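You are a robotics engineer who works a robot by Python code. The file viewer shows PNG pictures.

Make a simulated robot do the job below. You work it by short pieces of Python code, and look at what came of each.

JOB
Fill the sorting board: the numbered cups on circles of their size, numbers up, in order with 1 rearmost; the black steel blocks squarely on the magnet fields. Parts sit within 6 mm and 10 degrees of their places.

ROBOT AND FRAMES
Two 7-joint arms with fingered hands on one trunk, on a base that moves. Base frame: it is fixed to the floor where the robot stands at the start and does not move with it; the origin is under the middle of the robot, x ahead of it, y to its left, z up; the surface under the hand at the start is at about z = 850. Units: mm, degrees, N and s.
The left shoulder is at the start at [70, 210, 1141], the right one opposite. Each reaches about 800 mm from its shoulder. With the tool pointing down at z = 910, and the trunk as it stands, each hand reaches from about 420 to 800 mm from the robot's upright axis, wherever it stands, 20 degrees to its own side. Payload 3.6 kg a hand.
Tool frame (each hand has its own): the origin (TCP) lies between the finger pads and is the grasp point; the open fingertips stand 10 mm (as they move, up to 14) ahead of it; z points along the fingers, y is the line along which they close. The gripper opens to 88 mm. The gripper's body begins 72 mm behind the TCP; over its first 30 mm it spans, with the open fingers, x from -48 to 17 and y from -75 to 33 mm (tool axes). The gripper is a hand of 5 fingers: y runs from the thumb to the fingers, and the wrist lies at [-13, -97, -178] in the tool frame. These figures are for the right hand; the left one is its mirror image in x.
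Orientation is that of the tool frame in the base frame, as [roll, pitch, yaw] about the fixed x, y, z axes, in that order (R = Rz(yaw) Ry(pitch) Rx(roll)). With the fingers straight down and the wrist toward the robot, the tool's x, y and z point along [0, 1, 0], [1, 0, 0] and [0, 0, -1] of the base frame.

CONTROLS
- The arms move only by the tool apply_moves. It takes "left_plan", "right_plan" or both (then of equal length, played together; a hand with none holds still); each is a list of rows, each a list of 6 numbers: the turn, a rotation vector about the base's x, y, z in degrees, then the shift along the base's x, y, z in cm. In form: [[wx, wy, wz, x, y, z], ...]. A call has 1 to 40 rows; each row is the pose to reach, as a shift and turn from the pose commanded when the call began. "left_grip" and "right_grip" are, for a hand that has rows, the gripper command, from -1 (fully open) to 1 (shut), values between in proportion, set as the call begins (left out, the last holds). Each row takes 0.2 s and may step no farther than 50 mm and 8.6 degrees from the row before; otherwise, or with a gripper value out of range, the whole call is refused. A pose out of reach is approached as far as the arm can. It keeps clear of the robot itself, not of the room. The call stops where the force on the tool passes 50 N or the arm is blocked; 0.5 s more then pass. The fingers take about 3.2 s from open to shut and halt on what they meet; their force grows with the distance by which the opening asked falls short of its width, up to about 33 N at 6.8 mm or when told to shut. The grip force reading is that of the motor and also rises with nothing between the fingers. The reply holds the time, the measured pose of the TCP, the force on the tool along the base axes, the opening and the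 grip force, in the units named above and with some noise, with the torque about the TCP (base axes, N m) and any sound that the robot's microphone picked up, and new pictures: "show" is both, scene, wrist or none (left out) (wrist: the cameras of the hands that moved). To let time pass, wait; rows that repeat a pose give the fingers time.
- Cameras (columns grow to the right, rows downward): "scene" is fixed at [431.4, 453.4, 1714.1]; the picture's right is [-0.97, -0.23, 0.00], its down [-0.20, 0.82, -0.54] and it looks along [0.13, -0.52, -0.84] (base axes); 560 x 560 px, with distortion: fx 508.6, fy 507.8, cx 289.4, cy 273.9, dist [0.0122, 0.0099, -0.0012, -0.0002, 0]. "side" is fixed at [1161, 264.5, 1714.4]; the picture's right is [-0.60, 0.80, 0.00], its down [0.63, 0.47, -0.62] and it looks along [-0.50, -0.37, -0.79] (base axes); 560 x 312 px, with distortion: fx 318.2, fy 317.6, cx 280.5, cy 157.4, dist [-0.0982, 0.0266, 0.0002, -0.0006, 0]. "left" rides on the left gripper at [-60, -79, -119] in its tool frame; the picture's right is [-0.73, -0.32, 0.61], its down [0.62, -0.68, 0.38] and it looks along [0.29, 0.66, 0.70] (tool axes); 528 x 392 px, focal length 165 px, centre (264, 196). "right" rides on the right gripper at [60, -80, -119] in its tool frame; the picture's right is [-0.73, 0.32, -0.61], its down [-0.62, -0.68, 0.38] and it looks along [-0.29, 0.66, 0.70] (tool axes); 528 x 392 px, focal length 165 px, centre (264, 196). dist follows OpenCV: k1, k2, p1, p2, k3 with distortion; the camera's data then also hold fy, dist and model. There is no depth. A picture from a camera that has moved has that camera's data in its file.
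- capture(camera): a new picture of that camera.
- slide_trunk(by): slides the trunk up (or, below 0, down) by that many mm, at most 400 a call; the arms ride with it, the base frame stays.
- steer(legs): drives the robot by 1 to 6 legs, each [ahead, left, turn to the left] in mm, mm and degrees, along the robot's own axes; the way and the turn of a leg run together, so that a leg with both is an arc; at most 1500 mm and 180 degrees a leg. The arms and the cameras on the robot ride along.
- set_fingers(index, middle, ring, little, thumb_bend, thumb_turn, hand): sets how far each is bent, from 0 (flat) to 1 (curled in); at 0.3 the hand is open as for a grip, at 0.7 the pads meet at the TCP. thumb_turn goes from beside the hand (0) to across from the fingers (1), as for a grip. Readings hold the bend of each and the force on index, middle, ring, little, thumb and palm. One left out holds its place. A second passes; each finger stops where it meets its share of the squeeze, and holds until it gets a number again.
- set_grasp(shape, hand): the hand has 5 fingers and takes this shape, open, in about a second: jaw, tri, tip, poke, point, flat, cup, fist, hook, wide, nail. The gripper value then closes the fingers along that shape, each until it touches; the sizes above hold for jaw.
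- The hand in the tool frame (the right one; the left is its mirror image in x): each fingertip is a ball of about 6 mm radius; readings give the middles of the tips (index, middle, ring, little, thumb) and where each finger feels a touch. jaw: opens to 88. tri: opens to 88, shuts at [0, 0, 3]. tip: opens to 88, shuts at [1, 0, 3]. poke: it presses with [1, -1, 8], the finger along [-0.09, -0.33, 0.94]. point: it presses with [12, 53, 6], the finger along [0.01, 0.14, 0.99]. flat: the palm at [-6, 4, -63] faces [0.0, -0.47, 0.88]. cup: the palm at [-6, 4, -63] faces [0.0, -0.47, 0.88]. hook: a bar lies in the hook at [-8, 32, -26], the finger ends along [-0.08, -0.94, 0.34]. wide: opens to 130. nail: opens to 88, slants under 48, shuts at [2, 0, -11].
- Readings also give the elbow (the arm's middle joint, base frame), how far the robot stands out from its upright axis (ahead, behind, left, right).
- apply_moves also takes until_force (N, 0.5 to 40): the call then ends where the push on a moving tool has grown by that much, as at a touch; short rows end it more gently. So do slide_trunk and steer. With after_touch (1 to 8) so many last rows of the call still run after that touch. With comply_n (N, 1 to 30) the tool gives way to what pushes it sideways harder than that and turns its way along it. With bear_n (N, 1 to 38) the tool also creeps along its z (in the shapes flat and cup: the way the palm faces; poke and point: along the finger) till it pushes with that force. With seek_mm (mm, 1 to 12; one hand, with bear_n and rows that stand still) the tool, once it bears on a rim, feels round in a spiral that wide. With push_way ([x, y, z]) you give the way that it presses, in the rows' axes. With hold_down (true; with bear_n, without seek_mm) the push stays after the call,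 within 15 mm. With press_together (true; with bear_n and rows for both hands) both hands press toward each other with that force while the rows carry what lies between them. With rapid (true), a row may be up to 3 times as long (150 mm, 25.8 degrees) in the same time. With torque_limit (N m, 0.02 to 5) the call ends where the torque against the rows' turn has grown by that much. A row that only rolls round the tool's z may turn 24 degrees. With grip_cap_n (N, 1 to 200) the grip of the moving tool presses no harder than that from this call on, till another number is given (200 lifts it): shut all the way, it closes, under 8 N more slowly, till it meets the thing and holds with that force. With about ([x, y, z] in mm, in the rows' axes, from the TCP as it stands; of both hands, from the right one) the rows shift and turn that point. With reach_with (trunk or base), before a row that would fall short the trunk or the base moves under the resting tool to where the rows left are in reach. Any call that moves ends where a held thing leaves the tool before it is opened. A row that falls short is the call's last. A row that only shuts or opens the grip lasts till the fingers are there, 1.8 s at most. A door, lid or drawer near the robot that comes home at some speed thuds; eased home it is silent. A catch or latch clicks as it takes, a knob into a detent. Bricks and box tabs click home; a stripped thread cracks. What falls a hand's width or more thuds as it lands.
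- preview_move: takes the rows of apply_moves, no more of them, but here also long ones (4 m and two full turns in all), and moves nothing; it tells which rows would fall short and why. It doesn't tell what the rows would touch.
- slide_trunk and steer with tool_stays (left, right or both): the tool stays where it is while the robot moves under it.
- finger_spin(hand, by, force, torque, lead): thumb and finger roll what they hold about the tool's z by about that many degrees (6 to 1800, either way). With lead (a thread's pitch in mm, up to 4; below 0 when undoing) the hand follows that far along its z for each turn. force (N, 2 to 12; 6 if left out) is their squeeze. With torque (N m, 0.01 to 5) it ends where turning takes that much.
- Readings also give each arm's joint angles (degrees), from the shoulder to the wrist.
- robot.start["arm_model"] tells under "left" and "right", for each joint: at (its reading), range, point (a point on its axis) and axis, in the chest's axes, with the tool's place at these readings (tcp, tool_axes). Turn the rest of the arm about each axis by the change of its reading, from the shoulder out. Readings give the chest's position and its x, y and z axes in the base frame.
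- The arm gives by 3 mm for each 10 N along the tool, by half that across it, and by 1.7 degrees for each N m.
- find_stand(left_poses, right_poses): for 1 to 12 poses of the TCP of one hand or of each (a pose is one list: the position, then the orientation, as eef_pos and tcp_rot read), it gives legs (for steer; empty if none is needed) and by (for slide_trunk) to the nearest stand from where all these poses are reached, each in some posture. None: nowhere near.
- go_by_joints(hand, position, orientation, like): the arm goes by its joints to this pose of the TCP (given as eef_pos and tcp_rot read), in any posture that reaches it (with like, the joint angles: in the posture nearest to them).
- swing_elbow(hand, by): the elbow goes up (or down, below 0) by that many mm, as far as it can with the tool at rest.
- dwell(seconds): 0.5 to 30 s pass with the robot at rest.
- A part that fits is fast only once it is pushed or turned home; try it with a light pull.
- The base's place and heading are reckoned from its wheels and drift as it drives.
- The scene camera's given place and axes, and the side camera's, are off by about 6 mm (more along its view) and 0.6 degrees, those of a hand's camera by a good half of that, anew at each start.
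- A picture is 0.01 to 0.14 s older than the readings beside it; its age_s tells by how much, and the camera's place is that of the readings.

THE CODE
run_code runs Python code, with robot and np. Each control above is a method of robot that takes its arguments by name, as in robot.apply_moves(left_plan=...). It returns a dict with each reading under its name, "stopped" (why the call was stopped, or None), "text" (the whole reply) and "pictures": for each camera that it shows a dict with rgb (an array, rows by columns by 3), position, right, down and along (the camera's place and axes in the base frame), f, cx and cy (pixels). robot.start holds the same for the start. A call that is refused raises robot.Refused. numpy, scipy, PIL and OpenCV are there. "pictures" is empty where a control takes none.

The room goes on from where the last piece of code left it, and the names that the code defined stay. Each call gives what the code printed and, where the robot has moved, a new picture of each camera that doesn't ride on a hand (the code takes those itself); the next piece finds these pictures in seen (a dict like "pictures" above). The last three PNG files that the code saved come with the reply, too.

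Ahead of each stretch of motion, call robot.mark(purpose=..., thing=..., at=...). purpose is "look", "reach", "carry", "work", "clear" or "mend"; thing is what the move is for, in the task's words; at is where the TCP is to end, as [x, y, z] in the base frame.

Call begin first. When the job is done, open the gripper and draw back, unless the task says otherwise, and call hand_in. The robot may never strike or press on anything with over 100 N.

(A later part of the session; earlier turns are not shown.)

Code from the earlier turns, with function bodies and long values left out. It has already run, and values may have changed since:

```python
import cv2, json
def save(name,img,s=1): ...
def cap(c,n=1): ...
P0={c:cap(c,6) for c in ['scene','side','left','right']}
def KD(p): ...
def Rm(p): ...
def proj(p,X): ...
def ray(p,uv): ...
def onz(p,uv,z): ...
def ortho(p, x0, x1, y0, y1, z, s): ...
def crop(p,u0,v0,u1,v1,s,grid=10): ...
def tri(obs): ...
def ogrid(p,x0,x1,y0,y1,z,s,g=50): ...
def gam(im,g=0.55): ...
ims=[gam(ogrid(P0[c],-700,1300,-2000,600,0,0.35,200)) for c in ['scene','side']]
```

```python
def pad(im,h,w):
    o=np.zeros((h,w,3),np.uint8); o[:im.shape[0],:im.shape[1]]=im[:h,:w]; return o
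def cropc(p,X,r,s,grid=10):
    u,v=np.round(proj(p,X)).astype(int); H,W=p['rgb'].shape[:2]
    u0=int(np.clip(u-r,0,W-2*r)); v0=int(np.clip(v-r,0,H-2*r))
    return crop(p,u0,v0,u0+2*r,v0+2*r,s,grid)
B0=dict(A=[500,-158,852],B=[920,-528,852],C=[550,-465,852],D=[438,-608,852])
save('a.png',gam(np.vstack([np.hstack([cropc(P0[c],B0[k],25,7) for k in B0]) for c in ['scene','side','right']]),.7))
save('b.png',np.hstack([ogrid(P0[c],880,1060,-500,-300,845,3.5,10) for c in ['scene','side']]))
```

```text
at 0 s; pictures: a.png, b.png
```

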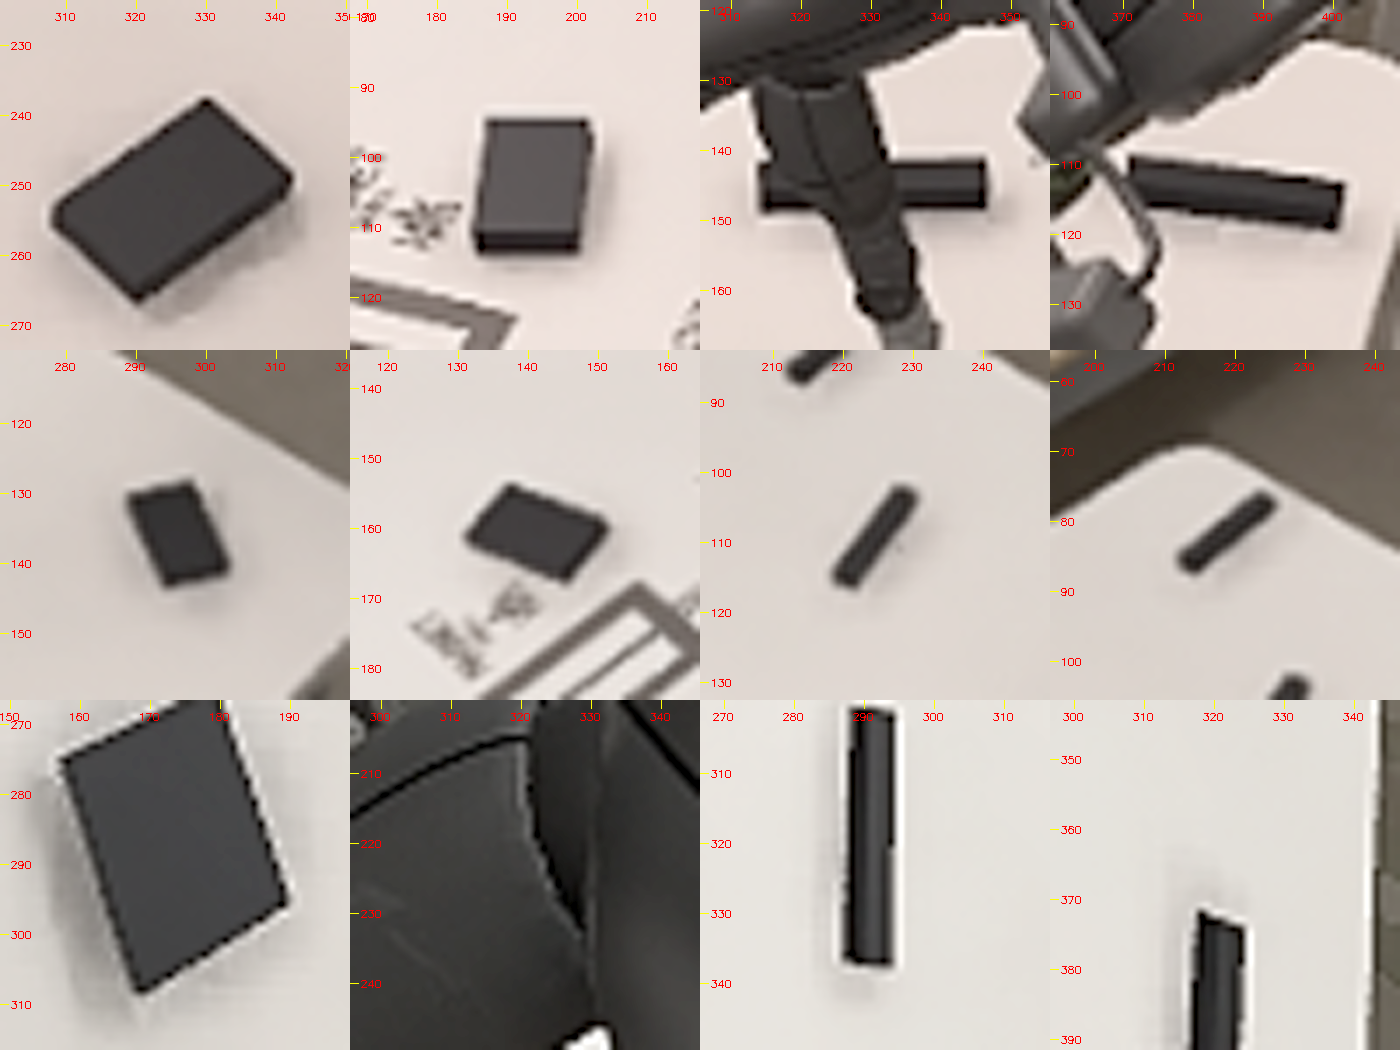

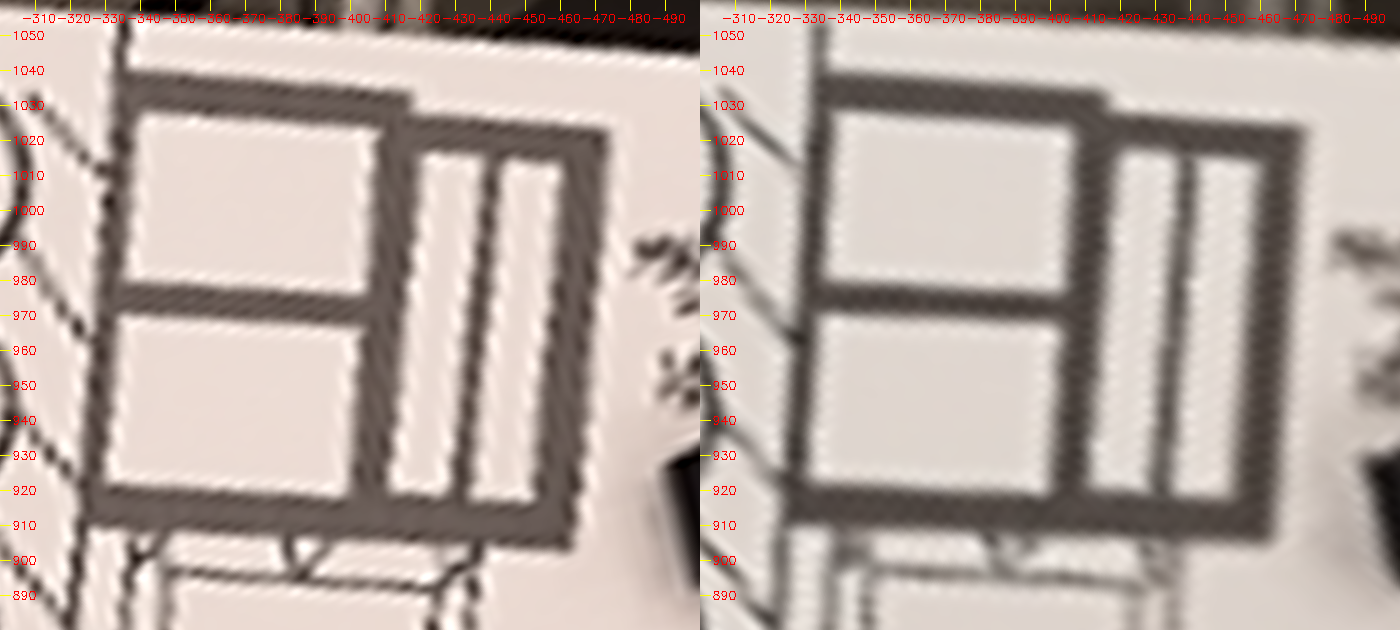

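```python
from scipy.spatial.transform import Rotation as Rot
from scipy.optimize import least_squares
from scipy.ndimage import map_coordinates, gaussian_filter1d
PAR={}; PRI={}
def addp(n,v,s):
    v=np.atleast_1d(np.array(v,float)); PAR[n]=v.copy(); PRI[n]=(v.copy(),np.ones_like(v)*np.array(s,float))
addp('zb',848,6); addp('zc',848,6); addp('byaw',-4,2)
addp('rL',30,3); addp('rS',20,3); addp('dl',[27,50],5); addp('ds',[19,30],5)
addp('dblk',[66,42,12],5); addp('dbar',[80,12,10],5); addp('dM',[50,69],4); addp('dF',[98,18],4)
for k,v in dict(L1=(1009,-277.3),L2=(943.6,-274),L3=(877,-269),L4=(810.4,-263.7),S1=(1018,-166),S2=(970.5,-162.6),S3=(922.7,-159.2),S4=(876.3,-155.9),M1=(1001.5,-371),M2=(944.5,-366.5),F1=(968,-424),F2=(966.5,-447.5),
   l2=(783,297),l4=(630.4,287),l1=(526.3,311.3),l3=(442.2,293.6),s3=(704,208),s1=(590,225),s4=(527.8,200.2),s2=(447.5,229.6)).items(): addp(k,v,50)
for k,v in dict(A=(501,-156,55),B=(919,-529,108),C=(552,-466,15),D=(438,-607,4)).items(): addp(k,v,50)
addp('scene',np.zeros(6),[5,5,9,.5,.5,.5]); addp('side',np.zeros(6),[5,5,9,.5,.5,.5])
addp('left',np.zeros(6),[3,3,4,.35,.35,.35]); addp('right',np.zeros(6),[3,3,4,.35,.35,.35])
for c in ['scene','side','left','right']: addp('bias_'+c,0,.15)
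TH=np.linspace(0,2*np.pi,48,endpoint=False); CIRC=np.c_[np.cos(TH),np.sin(TH)]*1.001
def R2(a): a=np.radians(a); return np.array([[np.cos(a),-np.sin(a)],[np.sin(a),np.cos(a)]])
def Rz(a): R=np.eye(3); R[:2,:2]=R2(a); return R
SQ=np.array([[1,1],[-1,1],[-1,-1],[1,-1]])/2
def wz(xy,z): return np.c_[xy,np.full(len(xy),float(z))]
def verts(k,p):
    c=k[0]; v=p[k]; zb=p['zb'][0]
    if c in 'LS': return wz(v+CIRC*p['r'+c],zb)
    if c in 'MF': return wz(v+(SQ*p['d'+c])@R2(p['byaw'][0]).T,zb)
    if c in 'ls':
        r,h=p['d'+c]; z=zb if '_' in k else p['zc'][0]; return np.r_[wz(v+CIRC*r,z),wz(v+CIRC*r,z+h)]
    d=p['dblk' if c in 'AB' else 'dbar']; xy=v[:2]+(SQ*d[:2])@R2(v[2]).T
    return np.r_[wz(xy,zb),wz(xy,zb+d[2])]
def deps(k):
    c=k[0]
    return [k]+{'L':['rL','zb'],'S':['rS','zb'],'M':['dM','byaw','zb'],'F':['dF','byaw','zb'],'l':['dl','zc','zb'],'s':['ds','zc','zb'],'A':['dblk','zb'],'B':['dblk','zb'],'C':['dbar','zb'],'D':['dbar','zb']}[c]
def cam(V,p=None):
    p=p or PAR; q=dict(V['p']); d=p[V['c']]; R=Rm(q)
    pos=q['position']+d[:3]@R; R=Rot.from_rotvec(np.radians(d[3:])).as_matrix()@R
    if V.get('j'):
        j=p[V['j']]; pos=pos+j[:3]; R=R@Rot.from_rotvec(np.radians(j[3:])).as_matrix().T
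    if V.get('e'):
        e=p[V['e']]; Q=Rz(e[2]); o=np.array([800,-100,0.]); pos=Q@(pos-o)+o+[e[0],e[1],0]; R=R@Q.T
    q['position']=pos; q['right'],q['down'],q['along']=R; return q
def hull(uv):
    i=cv2.convexHull(uv.astype(np.float32),returnPoints=False)[:,0]; h=uv[i]
    t=np.roll(h,-1,0)-h; L=np.linalg.norm(t,axis=1); ok=L>1e-6; h,t,L=h[ok],t[ok],L[ok]
    n=np.c_[t[:,1],-t[:,0]]/L[:,None]
    if np.mean(np.sum(n*(h-h.mean(0)),1))<0: n=-n
    return h,t,L,n
def sdist(uv,e):
    h,t,L,n=hull(uv); return (e@n.T-np.sum(n*h,1)).max(1)
def measure(V,rng=2.5,keys=None):
    q=cam(V); g=V['p']['rgbf'].mean(2); H,W=g.shape
    if keys is None: V['m']={}
    sol={}
    for k in V['keys']+V.get('occ',[]):
        X=verts(k,PAR)
        if (((X-q['position'])@q['along'])>20).all(): sol[k]=(proj(q,X),np.linalg.norm((X.mean(0)-q['position'])[:2]))
    for k in (keys or V['keys']):
        if k not in sol: continue
        uv=sol[k][0]
        if np.abs(uv).max()>3000: continue
        h,t,L,n=hull(uv); cs=np.r_[0,np.cumsum(L)]; s=np.arange(.3,cs[-1],max(1.5,cs[-1]/90)); i=np.searchsorted(cs,s,'right')-1
        f=s-cs[i]; pts=h[i]+t[i]*(f/L[i])[:,None]; nn=n[i]; ok=(pts[:,0]>4)&(pts[:,0]<W-5)&(pts[:,1]>4)&(pts[:,1]<H-5)
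        if k[0] in 'MFABCD': ok&=(f>.9)&(L[i]-f>.9)
        for k2,(uv2,d2) in sol.items():
            if k2!=k and k2[0] in 'lsABCD' and (k[0] in 'LSMF' or d2<sol[k][1] or True): ok&=sdist(uv2,pts)>2
        pts,nn=pts[ok],nn[ok]
        if V.get('mask') is not None and len(pts):
            ok=V['mask'][pts[:,1].round().astype(int),pts[:,0].round().astype(int)]==0; pts,nn=pts[ok],nn[ok]
        if len(pts)<6: continue
        o=np.arange(-rng-1.5,rng+1.51,.1); S=pts[:,None]+nn[:,None]*o[None,:,None]
        pr=map_coordinates(g,[S[...,1],S[...,0]],order=1,mode='nearest')
        if k[0] in 'LS':
            wpx=2.5*q['f']/np.linalg.norm(verts(k,PAR).mean(0)-q['position'])
            sc=gaussian_filter1d(pr,max(6,4*wpx),axis=1,order=2)*100*max(1,wpx/1.5)**2
        else:
            sc=gaussian_filter1d(pr,5,axis=1,order=1)*10*(1 if k[0] in 'ABCD' else -1)
        sc=sc[:,15:-15]; oo=o[15:-15]; j=sc.argmax(1); m=sc.max(1)
        ok=(j>0)&(j<len(oo)-1)&(m>8)
        if ok.sum()>=6: V['m'][k]=pts[ok]+nn[ok]*oo[j[ok]][:,None]
def res1(V,k,p):
    b={'L':0,'S':0,'A':-1,'B':-1,'C':-1,'D':-1}.get(k[0],1)*p['bias_'+V['c']][0]
    return sdist(proj(cam(V,p),verts(k,p)),V['m'][k])-b
EXTRA=[]
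def solve(views,free=None,its=4,sig=.5,c=.4):
    free=[n for n in (free or PAR)]; off={}; N=0
    for n in free: off[n]=N; N+=len(PAR[n])
    for it in range(its):
        Hm=np.zeros((N,N)); g=np.zeros(N)
        for n in free:
            i=off[n]+np.arange(len(PAR[n])); w=1/PRI[n][1]**2; Hm[i,i]+=w; g[i]+=w*(PAR[n]-PRI[n][0])
        for V in views:
            for k in V['m']:
                dn=[n for n in dict.fromkeys(deps(k)+[V['c'],'bias_'+V['c'],V.get('e'),V.get('j')]) if n in off]
                if not dn: continue
                r=res1(V,k,PAR); J=[];I=[]
                for n in dn:
                    for a in range(len(PAR[n])):
                        PAR[n][a]+=1e-2; J.append((res1(V,k,PAR)-r)/1e-2); PAR[n][a]-=1e-2; I.append(off[n]+a)
                J=np.array(J).T; w=1/(1+(r/c)**2)/sig**2
                Hm[np.ix_(I,I)]+=J.T@(J*w[:,None]); g[I]+=J.T@(w*r)
        d=-np.linalg.solve(Hm,g)
        for n in free: PAR[n]+=d[off[n]:off[n]+len(PAR[n])]
    C=np.sqrt(np.diag(np.linalg.inv(Hm)))
    return {n:C[off[n]:off[n]+len(PAR[n])] for n in free}
def overlay(V,box=None,s=3,keys=None,g=1):
    H,W=V['p']['rgb'].shape[:2]; u0,v0,u1,v1=box or (0,0,W,H)
    im=gam(crop(V['p'],u0,v0,u1,v1,s,20),g).copy(); q=cam(V)
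    for k in keys or V['keys']:
        X=verts(k,PAR)
        if not (((X-q['position'])@q['along'])>20).all(): continue
        h=hull(proj(q,X))[0]
        cv2.polylines(im,[(((h-[u0,v0]+.5)*s-.5)*16).astype(np.int32)],True,(0,255,0),1,cv2.LINE_AA,4)
        for e in V.get('m',{}).get(k,[]): cv2.circle(im,tuple(((e-[u0,v0]+.5)*s).astype(int).tolist()),1,(255,0,0),-1)
    return im
def pmask(shape,polys):
    m=np.zeros(shape[:2],np.uint8)
    for p in polys: cv2.fillPoly(m,[np.array(p,np.int32)],1)
    return m
PRINT=['L1','L2','L3','L4','S1','S2','S3','S4','M1','M2','F1','F2']; CUPS=['l1','l2','l3','l4','s1','s2','s3','s4']; BLK=list('ABCD')
hp=np.array([(262,188),(275,174),(312,156),(345,160),(432,196),(528,170),(528,392),(385,392),(378,300),(330,252),(260,291),(228,300),(222,284),(243,256),(268,240),(284,210),(270,204)])
masks=dict(scene=pmask((560,560),[[(283,405),(310,385),(400,385),(400,449),(283,449)],[(312,125),(332,125),(335,145),(343,172),(328,172),(318,147),(312,141)],[(350,100),(366,104),(377,114),(378,130),(350,140)]]),side=None,
  right=pmask((392,528),[hp]),left=pmask((392,528),[np.c_[531-hp[:,0],hp[:,1]]]))
VS=[dict(p=P0[c],c=c,keys=PRINT+CUPS+BLK,mask=masks[c]) for c in masks]
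for rng,cc in [(4,1.5),(3,1),(2,.5),(1.5,.4)]:
    for V in VS: measure(V,rng)
    sd=solve(VS,c=cc,its=3)
np.set_printoptions(precision=2)
for n in PAR: print(n,PAR[n],sd[n])
for V in VS: print(V['c'],{k:(len(V['m'][k]),round(float(np.std(res1(V,k,PAR))),2)) for k in V['m']})
save('a.png',overlay(VS[0],(60,80,420,520),3)); save('b.png',overlay(VS[1],(110,60,450,300),4)); save('c.png',np.vstack([overlay(VS[2],None,2),overlay(VS[3],None,2)]))
```

```text
zb [846.89] [2.56]
zc [845.62] [2.54]
byaw [-4.13] [0.3]
rL [29.16] [0.18]
rS [19.13] [0.13]
dl [25.64 50.53] [0.17 0.39]
ds [18.6  27.43] [0.15 0.35]
dblk [61.58 37.43 11.25] [0.52 0.39 0.42]
dbar [77.23 12.84 12.51] [0.78 1.27 1.13]
dM [47.89 68.13] [0.5  0.65]
dF [96.23 16.55] [0.99 0.49]
L1 [1012.64 -268.76] [3.6  2.89]
L2 [ 947.25 -266.05] [3.32 2.82]
L3 [ 881.15 -261.4 ] [3.06 2.75]
L4 [ 815.23 -256.93] [2.82 2.68]
S1 [1020.96 -159.04] [3.57 2.54]
S2 [ 973.8  -156.03] [3.36 2.49]
S3 [ 926.2  -153.31] [3.16 2.43]
S4 [ 879.69 -149.59] [2.98 2.38]
M1 [1006.2  -362.25] [3.64 3.25]
M2 [ 949.19 -358.  ] [3.41 3.18]
F1 [ 972.75 -414.5 ] [3.59 3.44]
F2 [ 970.79 -437.7 ] [3.61 3.54]
l2 [784.15 299.5 ] [2.56 2.35]
l4 [631.66 288.92] [2.16 2.25]
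l1 [527.03 312.6 ] [2.05 2.3 ]
l3 [444.17 294.31] [2.06 2.26]
s3 [705.78 210.2 ] [2.3  2.09]
s1 [591.77 226.32] [2.07 2.09]
s4 [528.8  201.03] [2.01 2.03]
s2 [446.47 233.16] [2.04 2.11]
A [ 506.7  -151.85   54.4 ] [2.1  2.25 0.33]
B [ 923.73 -513.36  104.7 ] [3.47 3.87 0.78]
C [ 560.05 -456.4    15.59] [2.49 3.51 0.61]
D [ 448.66 -595.7     3.24] [2.7  4.23 0.8 ]
scene [ 2.22 -8.29  5.87  0.33  0.4   0.66] [2.19 1.95 4.19 0.07 0.09 0.12]
side [ 0.65  6.47 -2.6  -0.08 -0.09  0.19] [2.8  2.49 4.98 0.08 0.11 0.12]
left [-1.95  0.94 -4.63  0.15 -0.2  -0.09] [1.96 2.06 2.12 0.09 0.09 0.11]
right [-0.88  0.65  2.26  0.4  -0.01 -0.04] [1.99 1.96 2.14 0.1  0.09 0.11]
bias_scene [0.] [0.06]
bias_side [0.04] [0.04]
bias_left [0.07] [0.05]
bias_right [0.03] [0.07]
scene {'L1': (47, 0.12), 'L2': (47, 0.12), 'L3': (48, 0.08), 'L4': (47, 0.18), 'S1': (33, 0.1), 'S2': (33, 0.11), 'S3': (34, 0.1), 'S4': (34, 0.1), 'M1': (50, 0.15), 'M2': (51, 0.16), 'F1': (51, 0.17), 'F2': (51, 0.14), 'l1': (80, 0.14), 'l2': (84, 0.13), 'l3': (80, 0.11), 'l4': (81, 0.12), 's1': (53, 0.14), 's2': (20, 0.13), 's3': (53, 0.11), 's4': (53, 0.15), 'A': (55, 0.09), 'B': (41, 0.11), 'C': (20, 0.13), 'D': (38, 0.14)}
side {'L1': (38, 0.11), 'L2': (37, 0.12), 'L3': (35, 0.13), 'L4': (34, 0.15), 'S1': (27, 0.11), 'S2': (26, 0.1), 'S3': (25, 0.12), 'S4': (25, 0.15), 'M1': (40, 0.09), 'M2': (39, 0.13), 'F1': (40, 0.16), 'F2': (40, 0.13), 'l1': (38, 0.08), 'l2': (50, 0.11), 'l3': (36, 0.14), 'l4': (47, 0.11), 's1': (30, 0.11), 's2': (29, 0.08), 's3': (32, 0.14), 's4': (29, 0.13), 'A': (27, 0.1), 'B': (31, 0.15), 'C': (22, 0.09), 'D': (19, 0.07)}
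right {'L1': (12, 0.13), 'L4': (23, 0.14), 'S1': (15, 0.18), 'S2': (17, 0.11), 'S3': (19, 0.17), 'S4': (21, 0.14), 'l2': (90, 0.16), 'l4': (9, 0.13), 's1': (23, 0.13), 's3': (62, 0.16), 'A': (74, 0.12), 'C': (51, 0.12), 'D': (20, 0.14)}
left {'L1': (7, 0.16), 'L2': (7, 0.16), 'L3': (7, 0.12), 'L4': (9, 0.15), 'S1': (21, 0.35), 'S2': (22, 0.47), 'S3': (23, 0.31), 'S4': (27, 0.31), 'l1': (57, 0.26), 'l2': (46, 0.16), 'l3': (51, 0.16), 'l4': (33, 0.15), 's1': (41, 0.13), 's2': (53, 0.13), 's3': (35, 0.14), 's4': (47, 0.12), 'A': (25, 0.12)}
at 0 s; pictures: a.png, b.png, c.png
```

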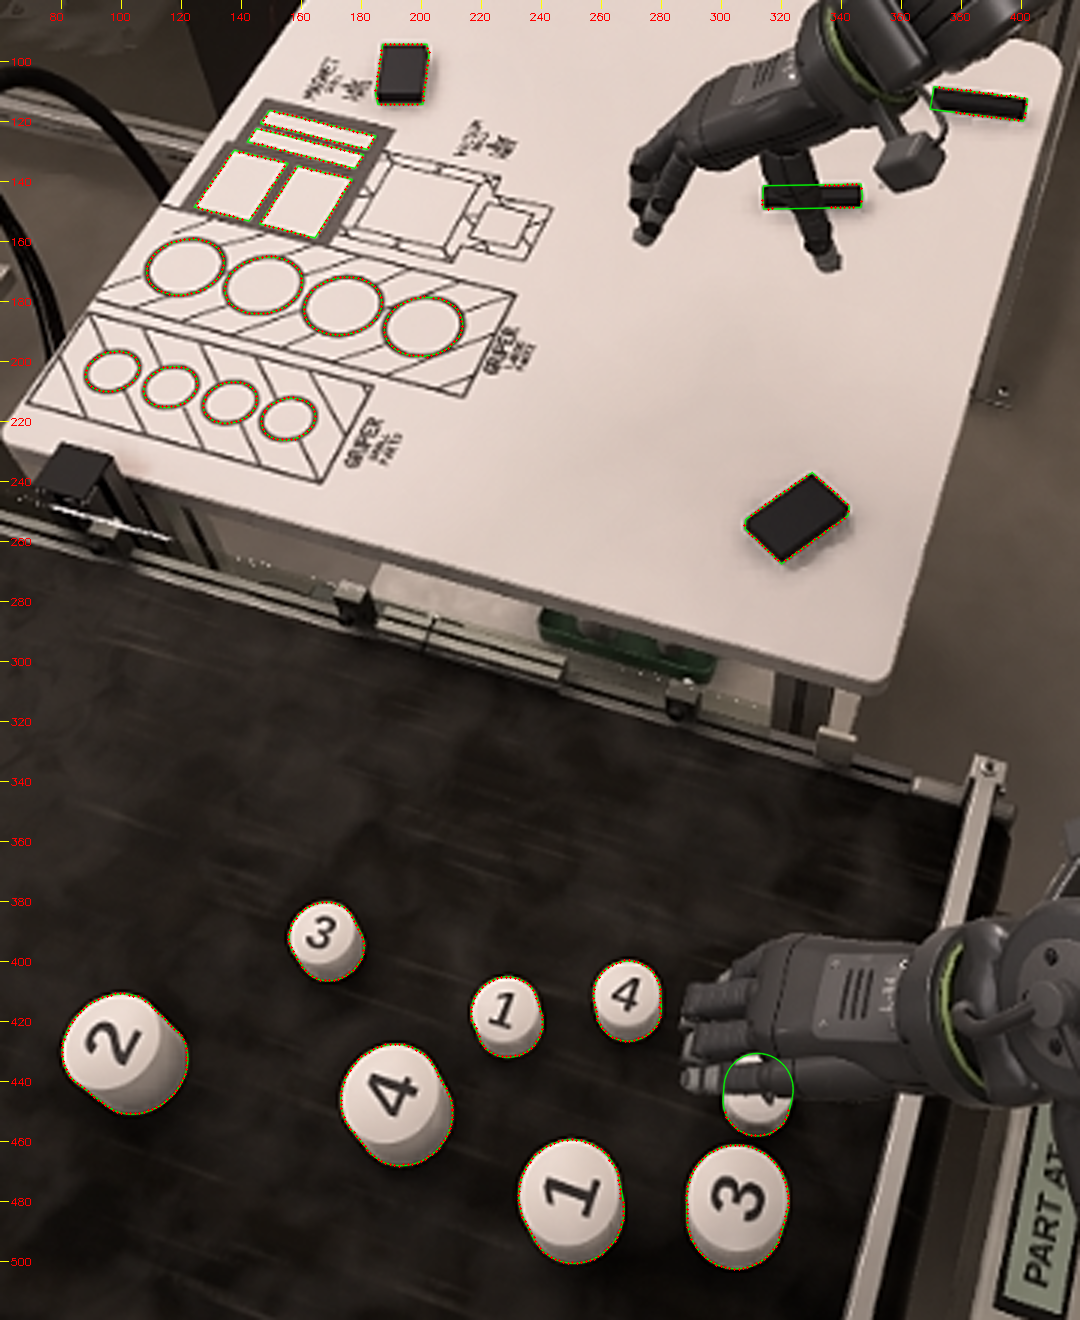

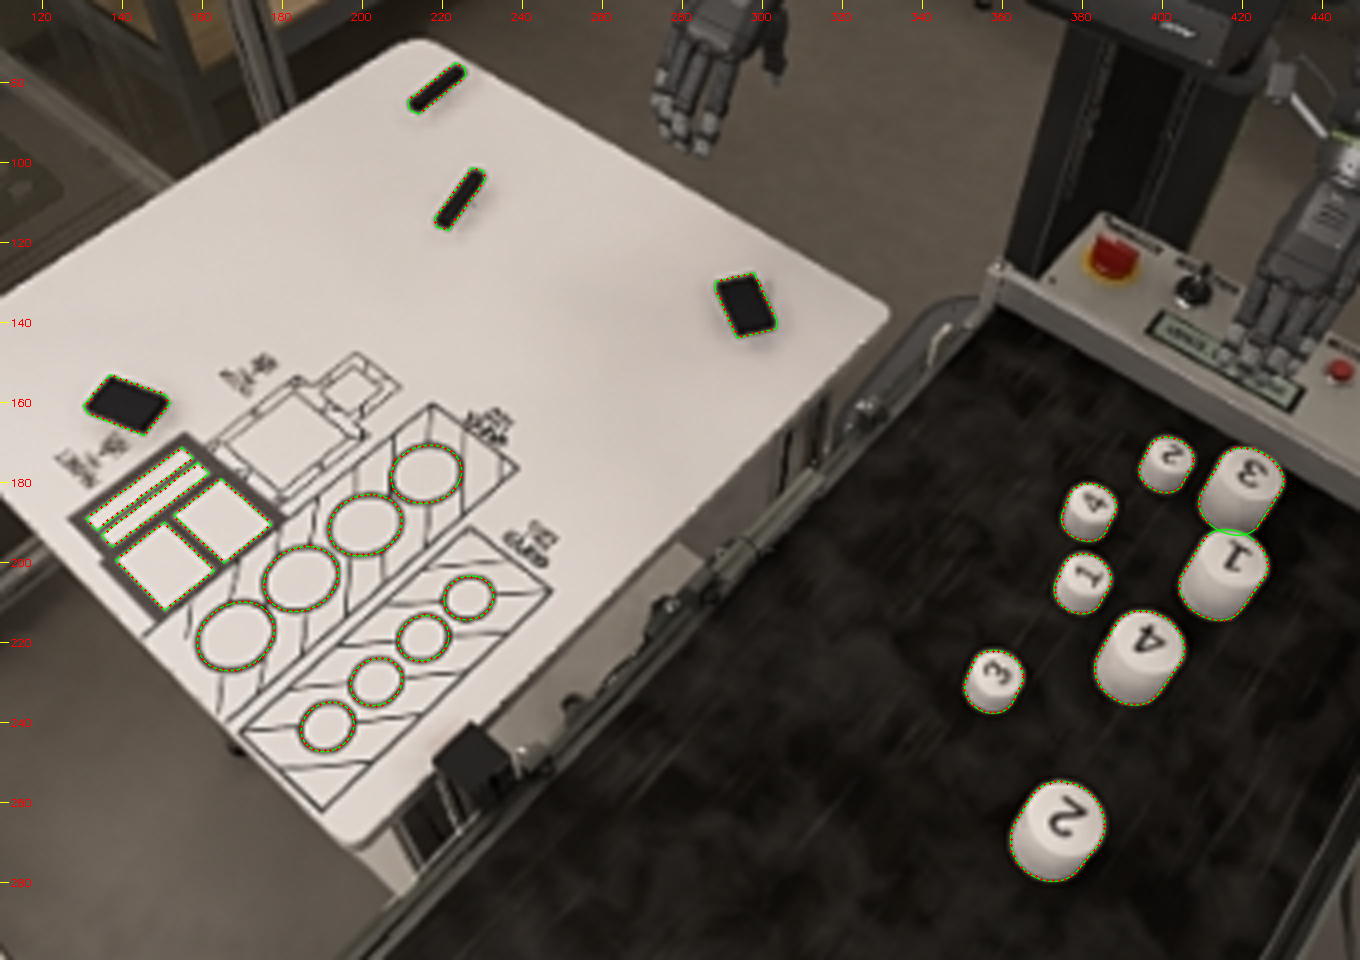

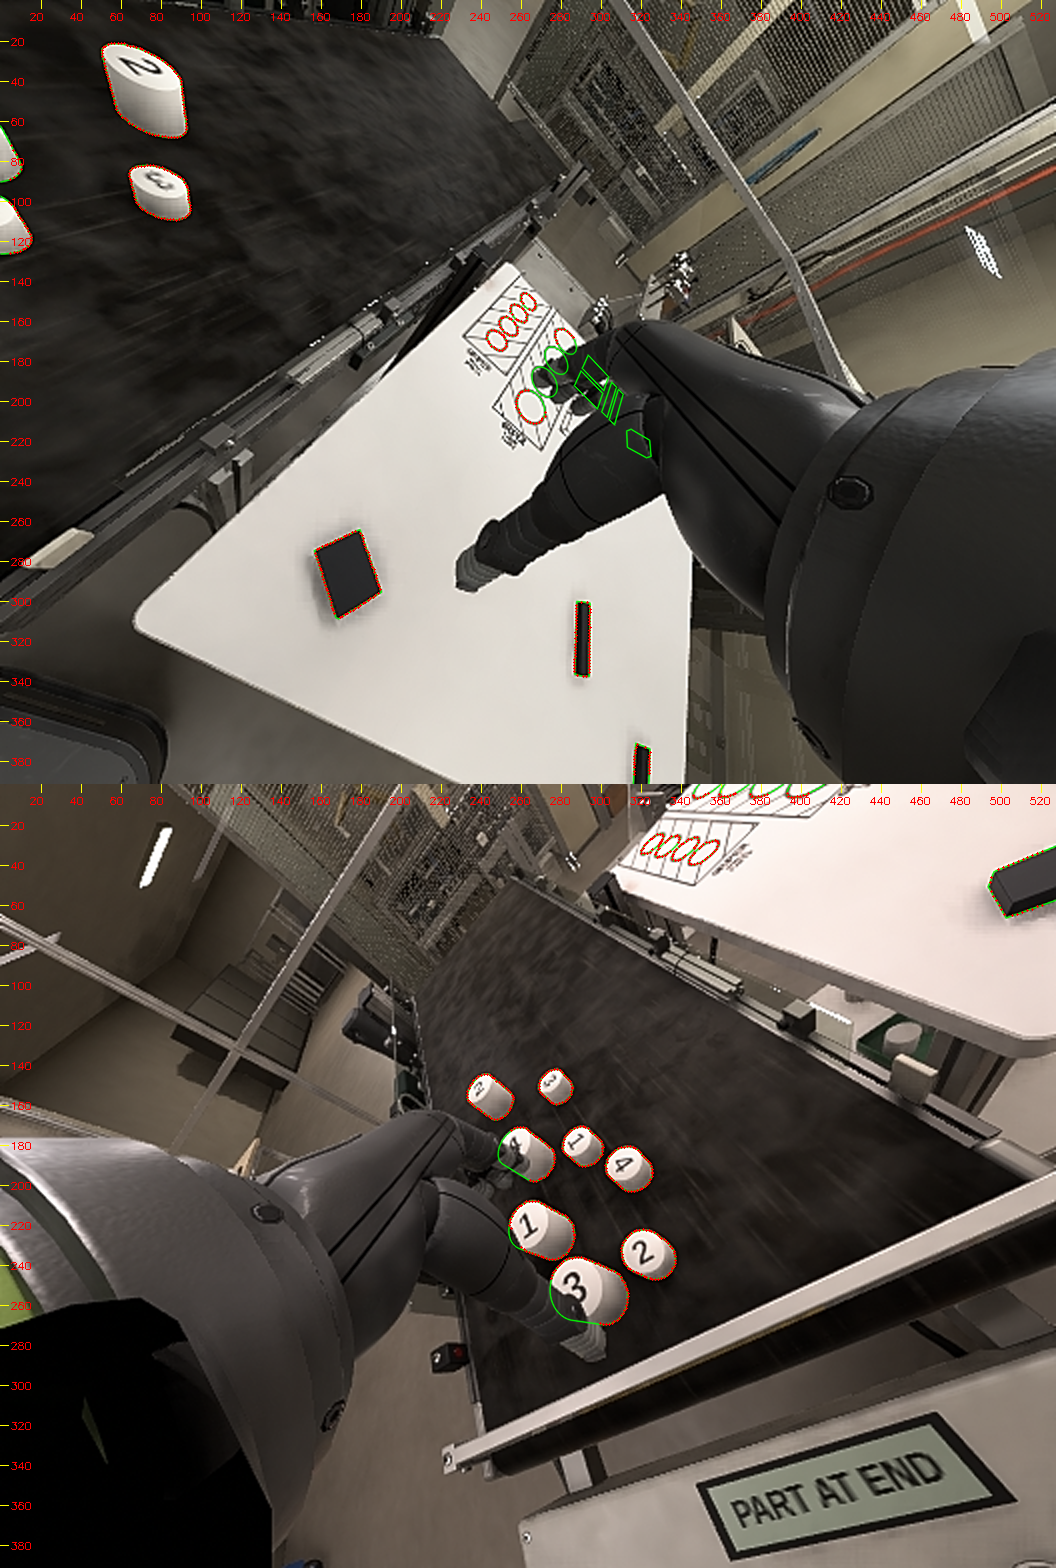

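```python
import time
AM=robot.start['arm_model']
def rodr(a,t):
    K=np.array([[0,-a[2],a[1]],[a[2],0,-a[0]],[-a[1],a[0],0]]); return np.eye(3)+np.sin(t)*K+(1-np.cos(t))*K@K
AMn={h:{k:np.array(v,float) for k,v in AM[h].items()} for h in AM}
for h in AMn: AMn[h]['axis']/=np.linalg.norm(AMn[h]['axis'],axis=1,keepdims=True)
def fk(h,q):
    m=AMn[h]; R=np.eye(3); t=np.zeros(3); pts=[];ax=[]
    for i in range(7):
        pts.append(R@m['point'][i]+t); ax.append(R@m['axis'][i])
        Q=rodr(m['axis'][i],np.radians(q[i]-m['at'][i])); t=t+R@(m['point'][i]-Q@m['point'][i]); R=R@Q
    return R@m['tcp']+t,R@m['tool_axes'].T,np.array(pts),np.array(ax)
def Rtool(psi,tx=0,ty=0):
    # psi: azimuth thumb->fingers; tx>0 leans the finger direction toward +y tool, ty>0 toward +x tool
    R=Rz(psi)@np.array([[0,1,0],[1,0,0],[0,0,-1.]])
    return R@Rot.from_rotvec(np.radians([-tx,ty,0])).as_matrix()
def ik(h,X,R,st,q0,its=60,center=True):
    Q=Rz(st[2]); Xc=Q.T@(np.array(X,float)-[st[0],st[1],1141.4+st[3]])-[3,0,0]; Rc=Q.T@R
    lo,hi=AMn[h]['range'].T; q=np.array(q0,float)
    for it in range(its):
        p,Rr,pts,ax=fk(h,q); e=np.r_[Xc-p,200*Rot.from_matrix(Rc@Rr.T).as_rotvec()]
        J=np.r_[np.cross(ax,p-pts).T,200*ax.T]*np.pi/180
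        g=(np.exp(-(q-lo)/12)-np.exp(-(hi-q)/12))*(6 if center and it<its-6 else 0)
        fr=np.ones(7,bool)
        for _ in range(3):
            Jf=J*fr; Ji=Jf.T@np.linalg.inv(Jf@Jf.T+.02*np.eye(6)); d=Ji@e+(np.eye(7)-Ji@Jf)@(g*fr)
            bad=((q<=lo+1e-6)&(d<0))|((q>=hi-1e-6)&(d>0))
            if not bad.any(): break
            fr&=~bad
        d*=min(1,15/np.abs(d).max()); q=np.clip(q+d,lo,hi)
    p,Rr,pts,ax=fk(h,q); e=np.r_[Xc-p,200*Rot.from_matrix(Rc@Rr.T).as_rotvec()]
    el=Q@pts[3]+[st[0],st[1],1141.4+st[3]]
    return q,np.linalg.norm(e),np.minimum(q-lo,hi-q).min(),el
def stand(head,ys,marg=30):
    th=np.radians(abs(head+4.1)); ext=157*abs(np.cos(th))+125*abs(np.sin(th))+110
    sh=R2(head)@[70,-210 if head>0 else 210]; y=ys-sh[1]; x=(457-marg-ext+0.0715*y)/0.9974
    return [x,y,head,0],[x+sh[0],ys]
qs=[100,80,-90,60,80,-60,60]
t0=time.time()
for head,ys in [(86,-250),(75,-250)]:
    st,sh=stand(head,ys); print('stand',np.round(st),np.round(sh))
    for k,psi,z in [('L1',-4,882),('L1',20,882),('L2',45,882),('L2',-50,882),('S1',5,868),('S2',50,868),('S2',-55,868),('L4',55,882),('M1',-4,858),('M2',-4,858),('F2',-4,858),('F1',-94,858),('B',15,858),('l2',55,882),('l1',75,882),('l3',80,882),('s2',60,868),('s3',55,868),('s4',60,868)]:
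        q,e,m,el=ik('right',[*PAR[k][:2],z],Rtool(psi),st,qs); print(' ',k,psi,q.round(),round(e,1),round(m),el.round())
    for dz in [130,255]:
      for k,psi,z in [('A',-35.6,858),('A',54.4,858),('C',15.6,858),('C',-74.4,858),('D',3,858),('D',-87,858)]:
        q,e,m,el=ik('right',[*PAR[k][:2],z],Rtool(psi),st[:3]+[dz],qs); print(' dz',dz,k,psi,q.round(),round(e,1),round(m),el.round())
print(time.time()-t0)
```

```text
stand [ 170. -305.   86.    0.] [ 385. -250.]
  L1 -4 [  88.  119. -107.   65.   70.  -46.   50.] 0.0 28 [ 658. -396. 1136.]
  L1 20 [  97.  121. -107.   58.   90.  -41.    5.] 0.0 26 [ 652. -404. 1117.]
  L2 45 [  95.  132. -105.   72.  105.  -44.  -26.] 0.0 15 [ 620. -451. 1117.]
  L2 -50 [ 46. 115. -90.  79.  77. -64. 113.] 0.0 17 [ 670. -346. 1212.]
  S1 5 [  85.  104. -109.   57.   77.  -41.   48.] 0.0 38 [ 685. -324. 1136.]
  S2 50 [  98.  114. -112.   61.  109.  -41.  -25.] 0.0 33 [ 668. -372. 1116.]
  S2 -55 [ 55.  93. -82.  55.  70. -80. 110.] 0.0 1 [ 693. -263. 1139.]
  L4 55 [  67.  144. -109.  107.  125.  -20.  -34.] 0.0 3 [ 571. -484. 1224.]
  M1 -4 [  94.  127. -112.   60.   76.  -40.   35.] 0.0 20 [ 635. -432. 1119.]
  M2 -4 [  79.  134. -112.   81.   69.  -34.   56.] 0.0 13 [ 609. -463. 1169.]
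  F2 -4 [  89.  137. -113.   65.   84.  -35.   27.] 0.0 10 [ 599. -475. 1133.]
  F1 -94 [  76.   98. -143.   27.  115.  -74.  107.] 0.0 4 [ 688. -306. 1125.]
  B 15 [  85.  145. -119.   59.  134.  -33.  -36.] 0.0 2 [ 567. -502. 1146.]
  l2 55 [ 83.  50. -97.  35.  84. -44.  22.] 0.0 33 [ 616.  -51. 1110.]
  l1 75 [  89.   50. -103.   82.   60.  -51.   57.] 0.0 30 [ 618.  -51. 1130.]
  l3 80 [  91.   46. -106.   92.   55.  -55.   67.] 0.0 26 [ 604.  -36. 1137.]
  s2 60 [  99.   47. -120.  106.   49.  -68.  100.] 0.0 13 [ 607.  -40. 1163.]
  s3 55 [  85.   74. -101.   87.   56.  -51.   61.] 0.0 30 [ 679. -160. 1126.]
  s4 60 [  92.   64. -111.  111.   45.  -66.   88.] 0.0 15 [ 660. -113. 1138.]
 dz 130 A -35.6 [-27.  84. -28. 135.  47. -81. 172.] 69.3 0 [ 689. -272. 1220.]
 dz 130 A 54.4 [  25.   85. -112.  143.  -27.  -80.  133.] 0.0 1 [ 689. -261. 1218.]
 dz 130 C 15.6 [  57.  147. -147.  130.   -5.  -25.  118.] 103.3 0 [ 550. -487. 1387.]
 dz 130 C -74.4 [  70.  143. -147.  133.   40.  -68.  172.] 48.4 0 [ 565. -496. 1330.]
 dz 130 D 3 [  49.  147. -147.  134.   26.  -35.  103.] 213.2 0 [ 551. -469. 1416.]
 dz 130 D -87 [  52.  147. -147.  133.   57.  -54.  172.] 149.5 0 [ 551. -476. 1405.]
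 dz 255 A -35.6 [ -7.  61. -55. 110.  30. -81. 172.] 49.3 0 [ 642. -275. 1227.]
 dz 255 A 54.4 [  13.   67. -103.  115.  -29.  -74.  141.] 0.0 7 [ 657. -244. 1252.]
 dz 255 C 15.6 [  81.  147. -147.  113.   43.  -30.   65.] 166.7 0 [ 548. -514. 1412.]
 dz 255 C -74.4 [  30.   69. -147.   90.   99.  -11.  172.] 83.3 0 [ 667. -231. 1274.]
 dz 255 D 3 [  63.  147. -147.  116.   56.  -28.   72.] 272.1 0 [ 549. -498. 1487.]
 dz 255 D -87 [  72.  147. -147.  113.   70.  -62.  150.] 221.0 0 [ 548. -509. 1449.]
stand [ 146. -263.   75.    0.] [ 367. -250.]
  L1 -4 [  86.  104. -107.   57.   76.  -44.   44.] 0.0 37 [ 650. -376. 1136.]
  L1 20 [  93.  104. -112.   49.  103.  -38.   -2.] 0.0 35 [ 648. -380. 1128.]
  L2 45 [  97.  117. -108.   66.  110.  -45.  -30.] 0.0 30 [ 614. -435. 1118.]
  L2 -50 [ 59. 103. -86.  73.  66. -74. 105.] 0.0 7 [ 654. -364. 1163.]
  S1 5 [  79.   89. -104.   48.   83.  -40.   40.] 0.0 41 [ 671. -303. 1129.]
  S2 50 [  87.   97. -111.   53.  127.  -38.  -35.] 0.0 36 [ 661. -346. 1132.]
  S2 -55 [  91.   78. -118.   46.   72.  -78.  105.] 0.0 3 [ 675. -244. 1130.]
  L4 55 [  84.  135. -104.  102.  105.  -35.  -23.] 0.0 12 [ 543. -505. 1156.]
  M1 -4 [  95.  111. -117.   52.   85.  -38.   29.] 0.0 30 [ 631. -411. 1121.]
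  M2 -4 [  85.  122. -110.   76.   70.  -38.   49.] 0.0 25 [ 595. -460. 1143.]
  F2 -4 [  97.  124. -112.   58.   83.  -38.   21.] 0.0 23 [ 591. -463. 1113.]
  F1 -94 [  62.   82. -141.   13.  130.  -74.  100.] 8.2 6 [ 669. -288. 1092.]
  B 15 [ 104.  134. -105.   51.  103.  -46.  -29.] 0.0 13 [ 551. -494. 1088.]
  l2 55 [ 82.  33. -93.  20.  89. -44.  10.] 0.0 18 [ 576.  -30. 1102.]
  l1 75 [  89.   41. -104.   80.   62.  -50.   54.] 0.0 31 [ 604.  -56. 1130.]
  l3 80 [  91.   37. -106.   91.   56.  -54.   65.] 0.0 27 [ 593.  -43. 1137.]
  s2 60 [  98.   38. -119.  106.   49.  -66.   99.] 0.0 15 [ 597.  -49. 1165.]
  s3 55 [  86.   63. -102.   84.   58.  -49.   57.] 0.0 32 [ 661. -161. 1124.]
  s4 60 [  93.   55. -111.  109.   46.  -63.   86.] 0.0 18 [ 646. -121. 1140.]
 dz 130 A -35.6 [-66.  90.  10. 141.  41. -81. 172.] 69.6 0 [ 668. -314. 1248.]
 dz 130 A 54.4 [  34.   87. -116.  141.  -28.  -71.  124.] 0.0 3 [ 665. -319. 1229.]
 dz 130 C 15.6 [  63.  147. -147.  124.  -23.  -19.  123.] 65.1 0 [ 481. -525. 1362.]
 dz 130 C -74.4 [  82.  147. -147.  130.   31.  -75.  158.] 20.3 0 [ 477. -541. 1280.]
 dz 130 D 3 [  51.  147. -147.  122.   20.  -17.   96.] 165.4 0 [ 487. -502. 1407.]
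 dz 130 D -87 [  62.  147. -147.  130.   43.  -66.  172.] 108.5 0 [ 481. -524. 1364.]
 dz 255 A -35.6 [ 15.  62. -79. 109.  31. -81. 172.] 42.7 0 [ 628. -272. 1233.]
 dz 255 A 54.4 [  21.   68. -109.  114.  -31.  -67.  135.] 0.0 14 [ 642. -282. 1261.]
 dz 255 C 15.6 [  88.  147. -147.  105.   51.  -23.   42.] 129.6 0 [ 477. -540. 1379.]
 dz 255 C -74.4 [-66.  42.  -1. 103.  18. -73. 172.] 15.9 0 [ 514. -496. 1276.]
 dz 255 D 3 [  77.  147. -147.  106.   52.  -33.   56.] 222.2 0 [ 477. -539. 1428.]
 dz 255 D -87 [  89.  147. -147.  104.   57.  -76.  140.] 174.0 0 [ 477. -540. 1377.]
0.8639545440673828
at 0 s; pictures: none, as the robot has not moved
```

```python
seeds=[[100,80,-90,90,70,-60,60],[30,60,-90,110,0,-60,100],[120,100,-100,130,70,-60,30]]
def best(k,psi,st,dzs,z=858):
    b=None
    for dz in dzs:
        for s in seeds:
            q,e,m,el=ik('right',[*PAR[k][:2],z],Rtool(psi),list(st[:3])+[dz],s,its=45)
            sc=m if e<1 else -e
            if b is None or sc>b[0]+.5: b=(round(sc),dz,q.round())
    return b
t0=time.time()
for head in [50,62,75]:
    for ys in [-330,-430,-530,-630]:
        st,sh=stand(head,ys)
        print(head,np.round(sh),[(k,)+best(k,psi,st,dzs)[:2] for k,psi,dzs in [('F1',-4,[0]),('M2',-4,[0]),('A',-35.6,[0,130,250]),('A',144.4,[0,130]),('C',15.6,[130,250]),('D',3,[130,250]),('D',93,[130,250])]])
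print(time.time()-t0)
```

```text
50 [ 312. -330.] [('F1', 40, 0), ('M2', 39, 0), ('A', -19, 250), ('A', 32, 130), ('C', 15, 130), ('D', -8, 250), ('D', 14, 130)]
50 [ 305. -430.] [('F1', 39, 0), ('M2', 34, 0), ('A', 1, 250), ('A', 41, 130), ('C', 26, 250), ('D', 6, 250), ('D', 17, 130)]
50 [ 298. -530.] [('F1', 23, 0), ('M2', 33, 0), ('A', 5, 250), ('A', 37, 130), ('C', 20, 250), ('D', 6, 250), ('D', 28, 250)]
50 [ 291. -630.] [('F1', -33, 0), ('M2', -31, 0), ('A', 0, 0), ('A', 25, 130), ('C', 16, 250), ('D', 2, 250), ('D', 37, 250)]
62 [ 337. -330.] [('F1', 48, 0), ('M2', 46, 0), ('A', -28, 250), ('A', 29, 130), ('C', 4, 130), ('D', -14, 250), ('D', 10, 250)]
62 [ 330. -430.] [('F1', 39, 0), ('M2', 33, 0), ('A', -6, 250), ('A', 39, 130), ('C', 17, 250), ('D', 7, 250), ('D', 22, 250)]
62 [ 322. -530.] [('F1', 34, 0), ('M2', 32, 0), ('A', 5, 250), ('A', 40, 130), ('C', 14, 250), ('D', 5, 250), ('D', 34, 250)]
62 [ 315. -630.] [('F1', -7, 0), ('M2', -8, 0), ('A', 0, 130), ('A', 30, 130), ('C', 12, 250), ('D', 7, 250), ('D', 34, 250)]
75 [ 361. -330.] [('F1', 32, 0), ('M2', 33, 0), ('A', -38, 250), ('A', 25, 130), ('C', 4, 250), ('D', -18, 250), ('D', 7, 250)]
75 [ 354. -430.] [('F1', 40, 0), ('M2', 42, 0), ('A', -14, 250), ('A', 37, 130), ('C', 8, 250), ('D', 3, 250), ('D', 13, 250)]
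75 [ 347. -530.] [('F1', 33, 0), ('M2', 28, 0), ('A', 6, 250), ('A', 46, 130), ('C', 8, 250), ('D', 6, 250), ('D', 23, 250)]
75 [ 340. -630.] [('F1', 32, 0), ('M2', 29, 0), ('A', 0, 130), ('A', 35, 130), ('C', 8, 250), ('D', 11, 250), ('D', 32, 250)]
4.152729749679565
at 0 s; pictures: none, as the robot has not moved
```

```python
def clear(c,psi,opening,others,x0=-2):
    # smallest gap between tri fingers and neighbouring cups
    R=Rtool(psi)[:2,:2]; y=opening/2+6
    tips=(np.array([[5,y],[-9,y],[0,-y]])-[x0,0])@R.T+c
    return min([np.linalg.norm(tips-o,axis=1).min()-r-7.5 for o,r in others]+[99])
rad=lambda k: 25.6 if k[0] in 'lL' else 18.7
psis=list(range(-60,121,15)); print(psis)
left=list(CUPS)
for k in ['s1','s2','s3','s4','l1','l2','l3','l4']:
    left.remove(k); print(k,[round(clear(PAR[k],p,2*rad(k)+14,[(PAR[o],rad(o)) for o in left])) for p in psis])
left=list(CUPS)
for k in ['l1','l2','l3','l4','s1','s2','s3','s4']:
    left.remove(k); print(k,[round(clear(PAR[k],p,2*rad(k)+14,[(PAR[o],rad(o)) for o in left])) for p in psis])
for k,o in [('S2','S1'),('S2','S3'),('L2','L1'),('L2','L3')]: print(k,o,[round(clear(PAR[k],p,2*rad(k)+10,[(PAR[o],rad(o))])) for p in psis])
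st,sh=stand(75,-215); print(np.round(st),sh)
for k in ['s1','s2','s3','s4','l1','l2','l3','l4','S1','S2','S3','S4','L1','L2','L3','L4','B','M1']:
    print(k,[best(k,p,st,[0],886 if k[0] in 'lL' else 864)[0] for p in psis])
for k,p in [('s1',-60),('s1',-45),('s3',-30),('s4',-15)]: print(k,p,best(k,p,st,[0],864))
```

```text
[-60, -45, -30, -15, 0, 15, 30, 45, 60, 75, 90, 105, 120]
s1 [31, 38, 30, 22, 15, 11, 10, 9, 10, 9, 12, 18, 26]
s2 [2, 9, 17, 25, 30, 23, 14, 6, -1, -4, -3, -4, -2]
s3 [45, 43, 44, 48, 55, 56, 54, 54, 53, 55, 49, 44, 43]
s4 [51, 57, 62, 66, 72, 68, 60, 53, 48, 46, 47, 46, 48]
l1 [46, 39, 31, 22, 16, 13, 15, 22, 30, 40, 50, 52, 42]
l2 [99, 99, 91, 85, 81, 82, 85, 92, 99, 99, 99, 99, 99]
l3 [99, 99, 99, 99, 99, 99, 99, 99, 99, 99, 99, 99, 99]
l4 [99, 99, 99, 99, 99, 99, 99, 99, 99, 99, 99, 99, 99]
l1 [43, 39, 31, 22, 16, 13, 15, 22, 30, 40, 47, 48, 42]
l2 [79, 90, 91, 83, 73, 65, 58, 54, 55, 59, 65, 74, 84]
l3 [0, 9, 19, 29, 39, 40, 31, 21, 11, 2, -3, -2, 5]
l4 [33, 43, 43, 47, 38, 28, 19, 12, 9, 12, 19, 28, 38]
s1 [46, 38, 30, 22, 15, 11, 10, 13, 19, 27, 35, 43, 38]
s2 [35, 31, 30, 30, 30, 34, 40, 48, 56, 65, 58, 50, 42]
s3 [99, 99, 99, 99, 99, 99, 99, 99, 99, 99, 99, 99, 99]
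s4 [99, 99, 99, 99, 99, 99, 99, 99, 99, 99, 99, 99, 99]
S2 S1 [6, -1, -7, -9, -8, -9, -5, 2, 10, 18, 26, 23, 15]
S2 S3 [16, 8, 1, -6, -8, -6, 0, 7, 15, 23, 23, 15, 7]
L2 L1 [15, 6, -1, -5, -4, -4, 1, 9, 18, 28, 37, 34, 24]
L2 L3 [24, 14, 5, -1, -3, -1, 6, 15, 25, 34, 34, 25, 15]
[ 149. -228.   75.    0.] [np.float64(369.59458760345643), -215]
s1 [-28, -14, 0, 2, 4, 7, 10, 16, 25, 34, 40, 43, 39]
s2 [-24, -11, 0, 2, 5, 7, 8, 10, 13, 21, 30, 33, 38]
s3 [-29, -10, 0, 3, 7, 11, 18, 27, 35, 42, 44, 38, 31]
s4 [-19, -8, 0, 2, 3, 5, 7, 10, 17, 28, 30, 34, 40]
l1 [-51, -36, -17, 0, 4, 8, 11, 16, 23, 32, 36, 40, 40]
l2 [-72, -54, -33, -17, 13, 20, 28, 36, 39, 36, 9, -23, -44]
l3 [-43, -32, -16, 0, 3, 7, 10, 12, 17, 24, 34, 37, 40]
l4 [-49, -30, -8, 1, 6, 9, 14, 21, 30, 36, 39, 39, 33]
S1 [-15, 17, 24, 32, 44, 35, 30, 13, -18, -37, -55, -69, -83]
S2 [1, 7, 19, 34, 42, 39, 37, 42, 38, 13, -19, -34, -50]
S3 [14, 7, 19, 33, 36, 35, 34, 35, 39, 35, 19, -3, -22]
S4 [13, 8, 18, 30, 32, 30, 29, 30, 32, 36, 32, 17, 2]
L1 [10, 23, 40, 31, 38, 36, 39, -1, -18, -36, -54, -69, -84]
L2 [16, 29, 31, 27, 26, 29, 31, 32, 32, 15, -9, -28, -45]
L3 [20, 27, 23, 21, 20, 20, 21, 21, 22, 26, 17, 4, -11]
L4 [20, 21, 18, 16, 14, 14, 13, 12, 13, 15, 19, 17, 8]
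B [22, 20, 22, 15, 18, 17, -2, -25, -51, -70, -68, -82, -93]
M1 [25, 42, 31, 32, 32, 32, -2, -25, -51, -58, -80, -84, -97]
s1 -60 (-28, 0, array([ 107.,   24., -147.,   70.,  116.,  -81.,  164.]))
s1 -45 (-14, 0, array([ 108.,   23., -147.,   72.,  109.,  -81.,  155.]))
s3 -30 (0, 0, array([ 104.,   36., -141.,   66.,   90.,  -81.,  132.]))
s4 -15 (2, 0, array([ 112.,   24., -143.,   96.,   91.,  -79.,  153.]))
at 0 s; pictures: none, as the robot has not moved
```

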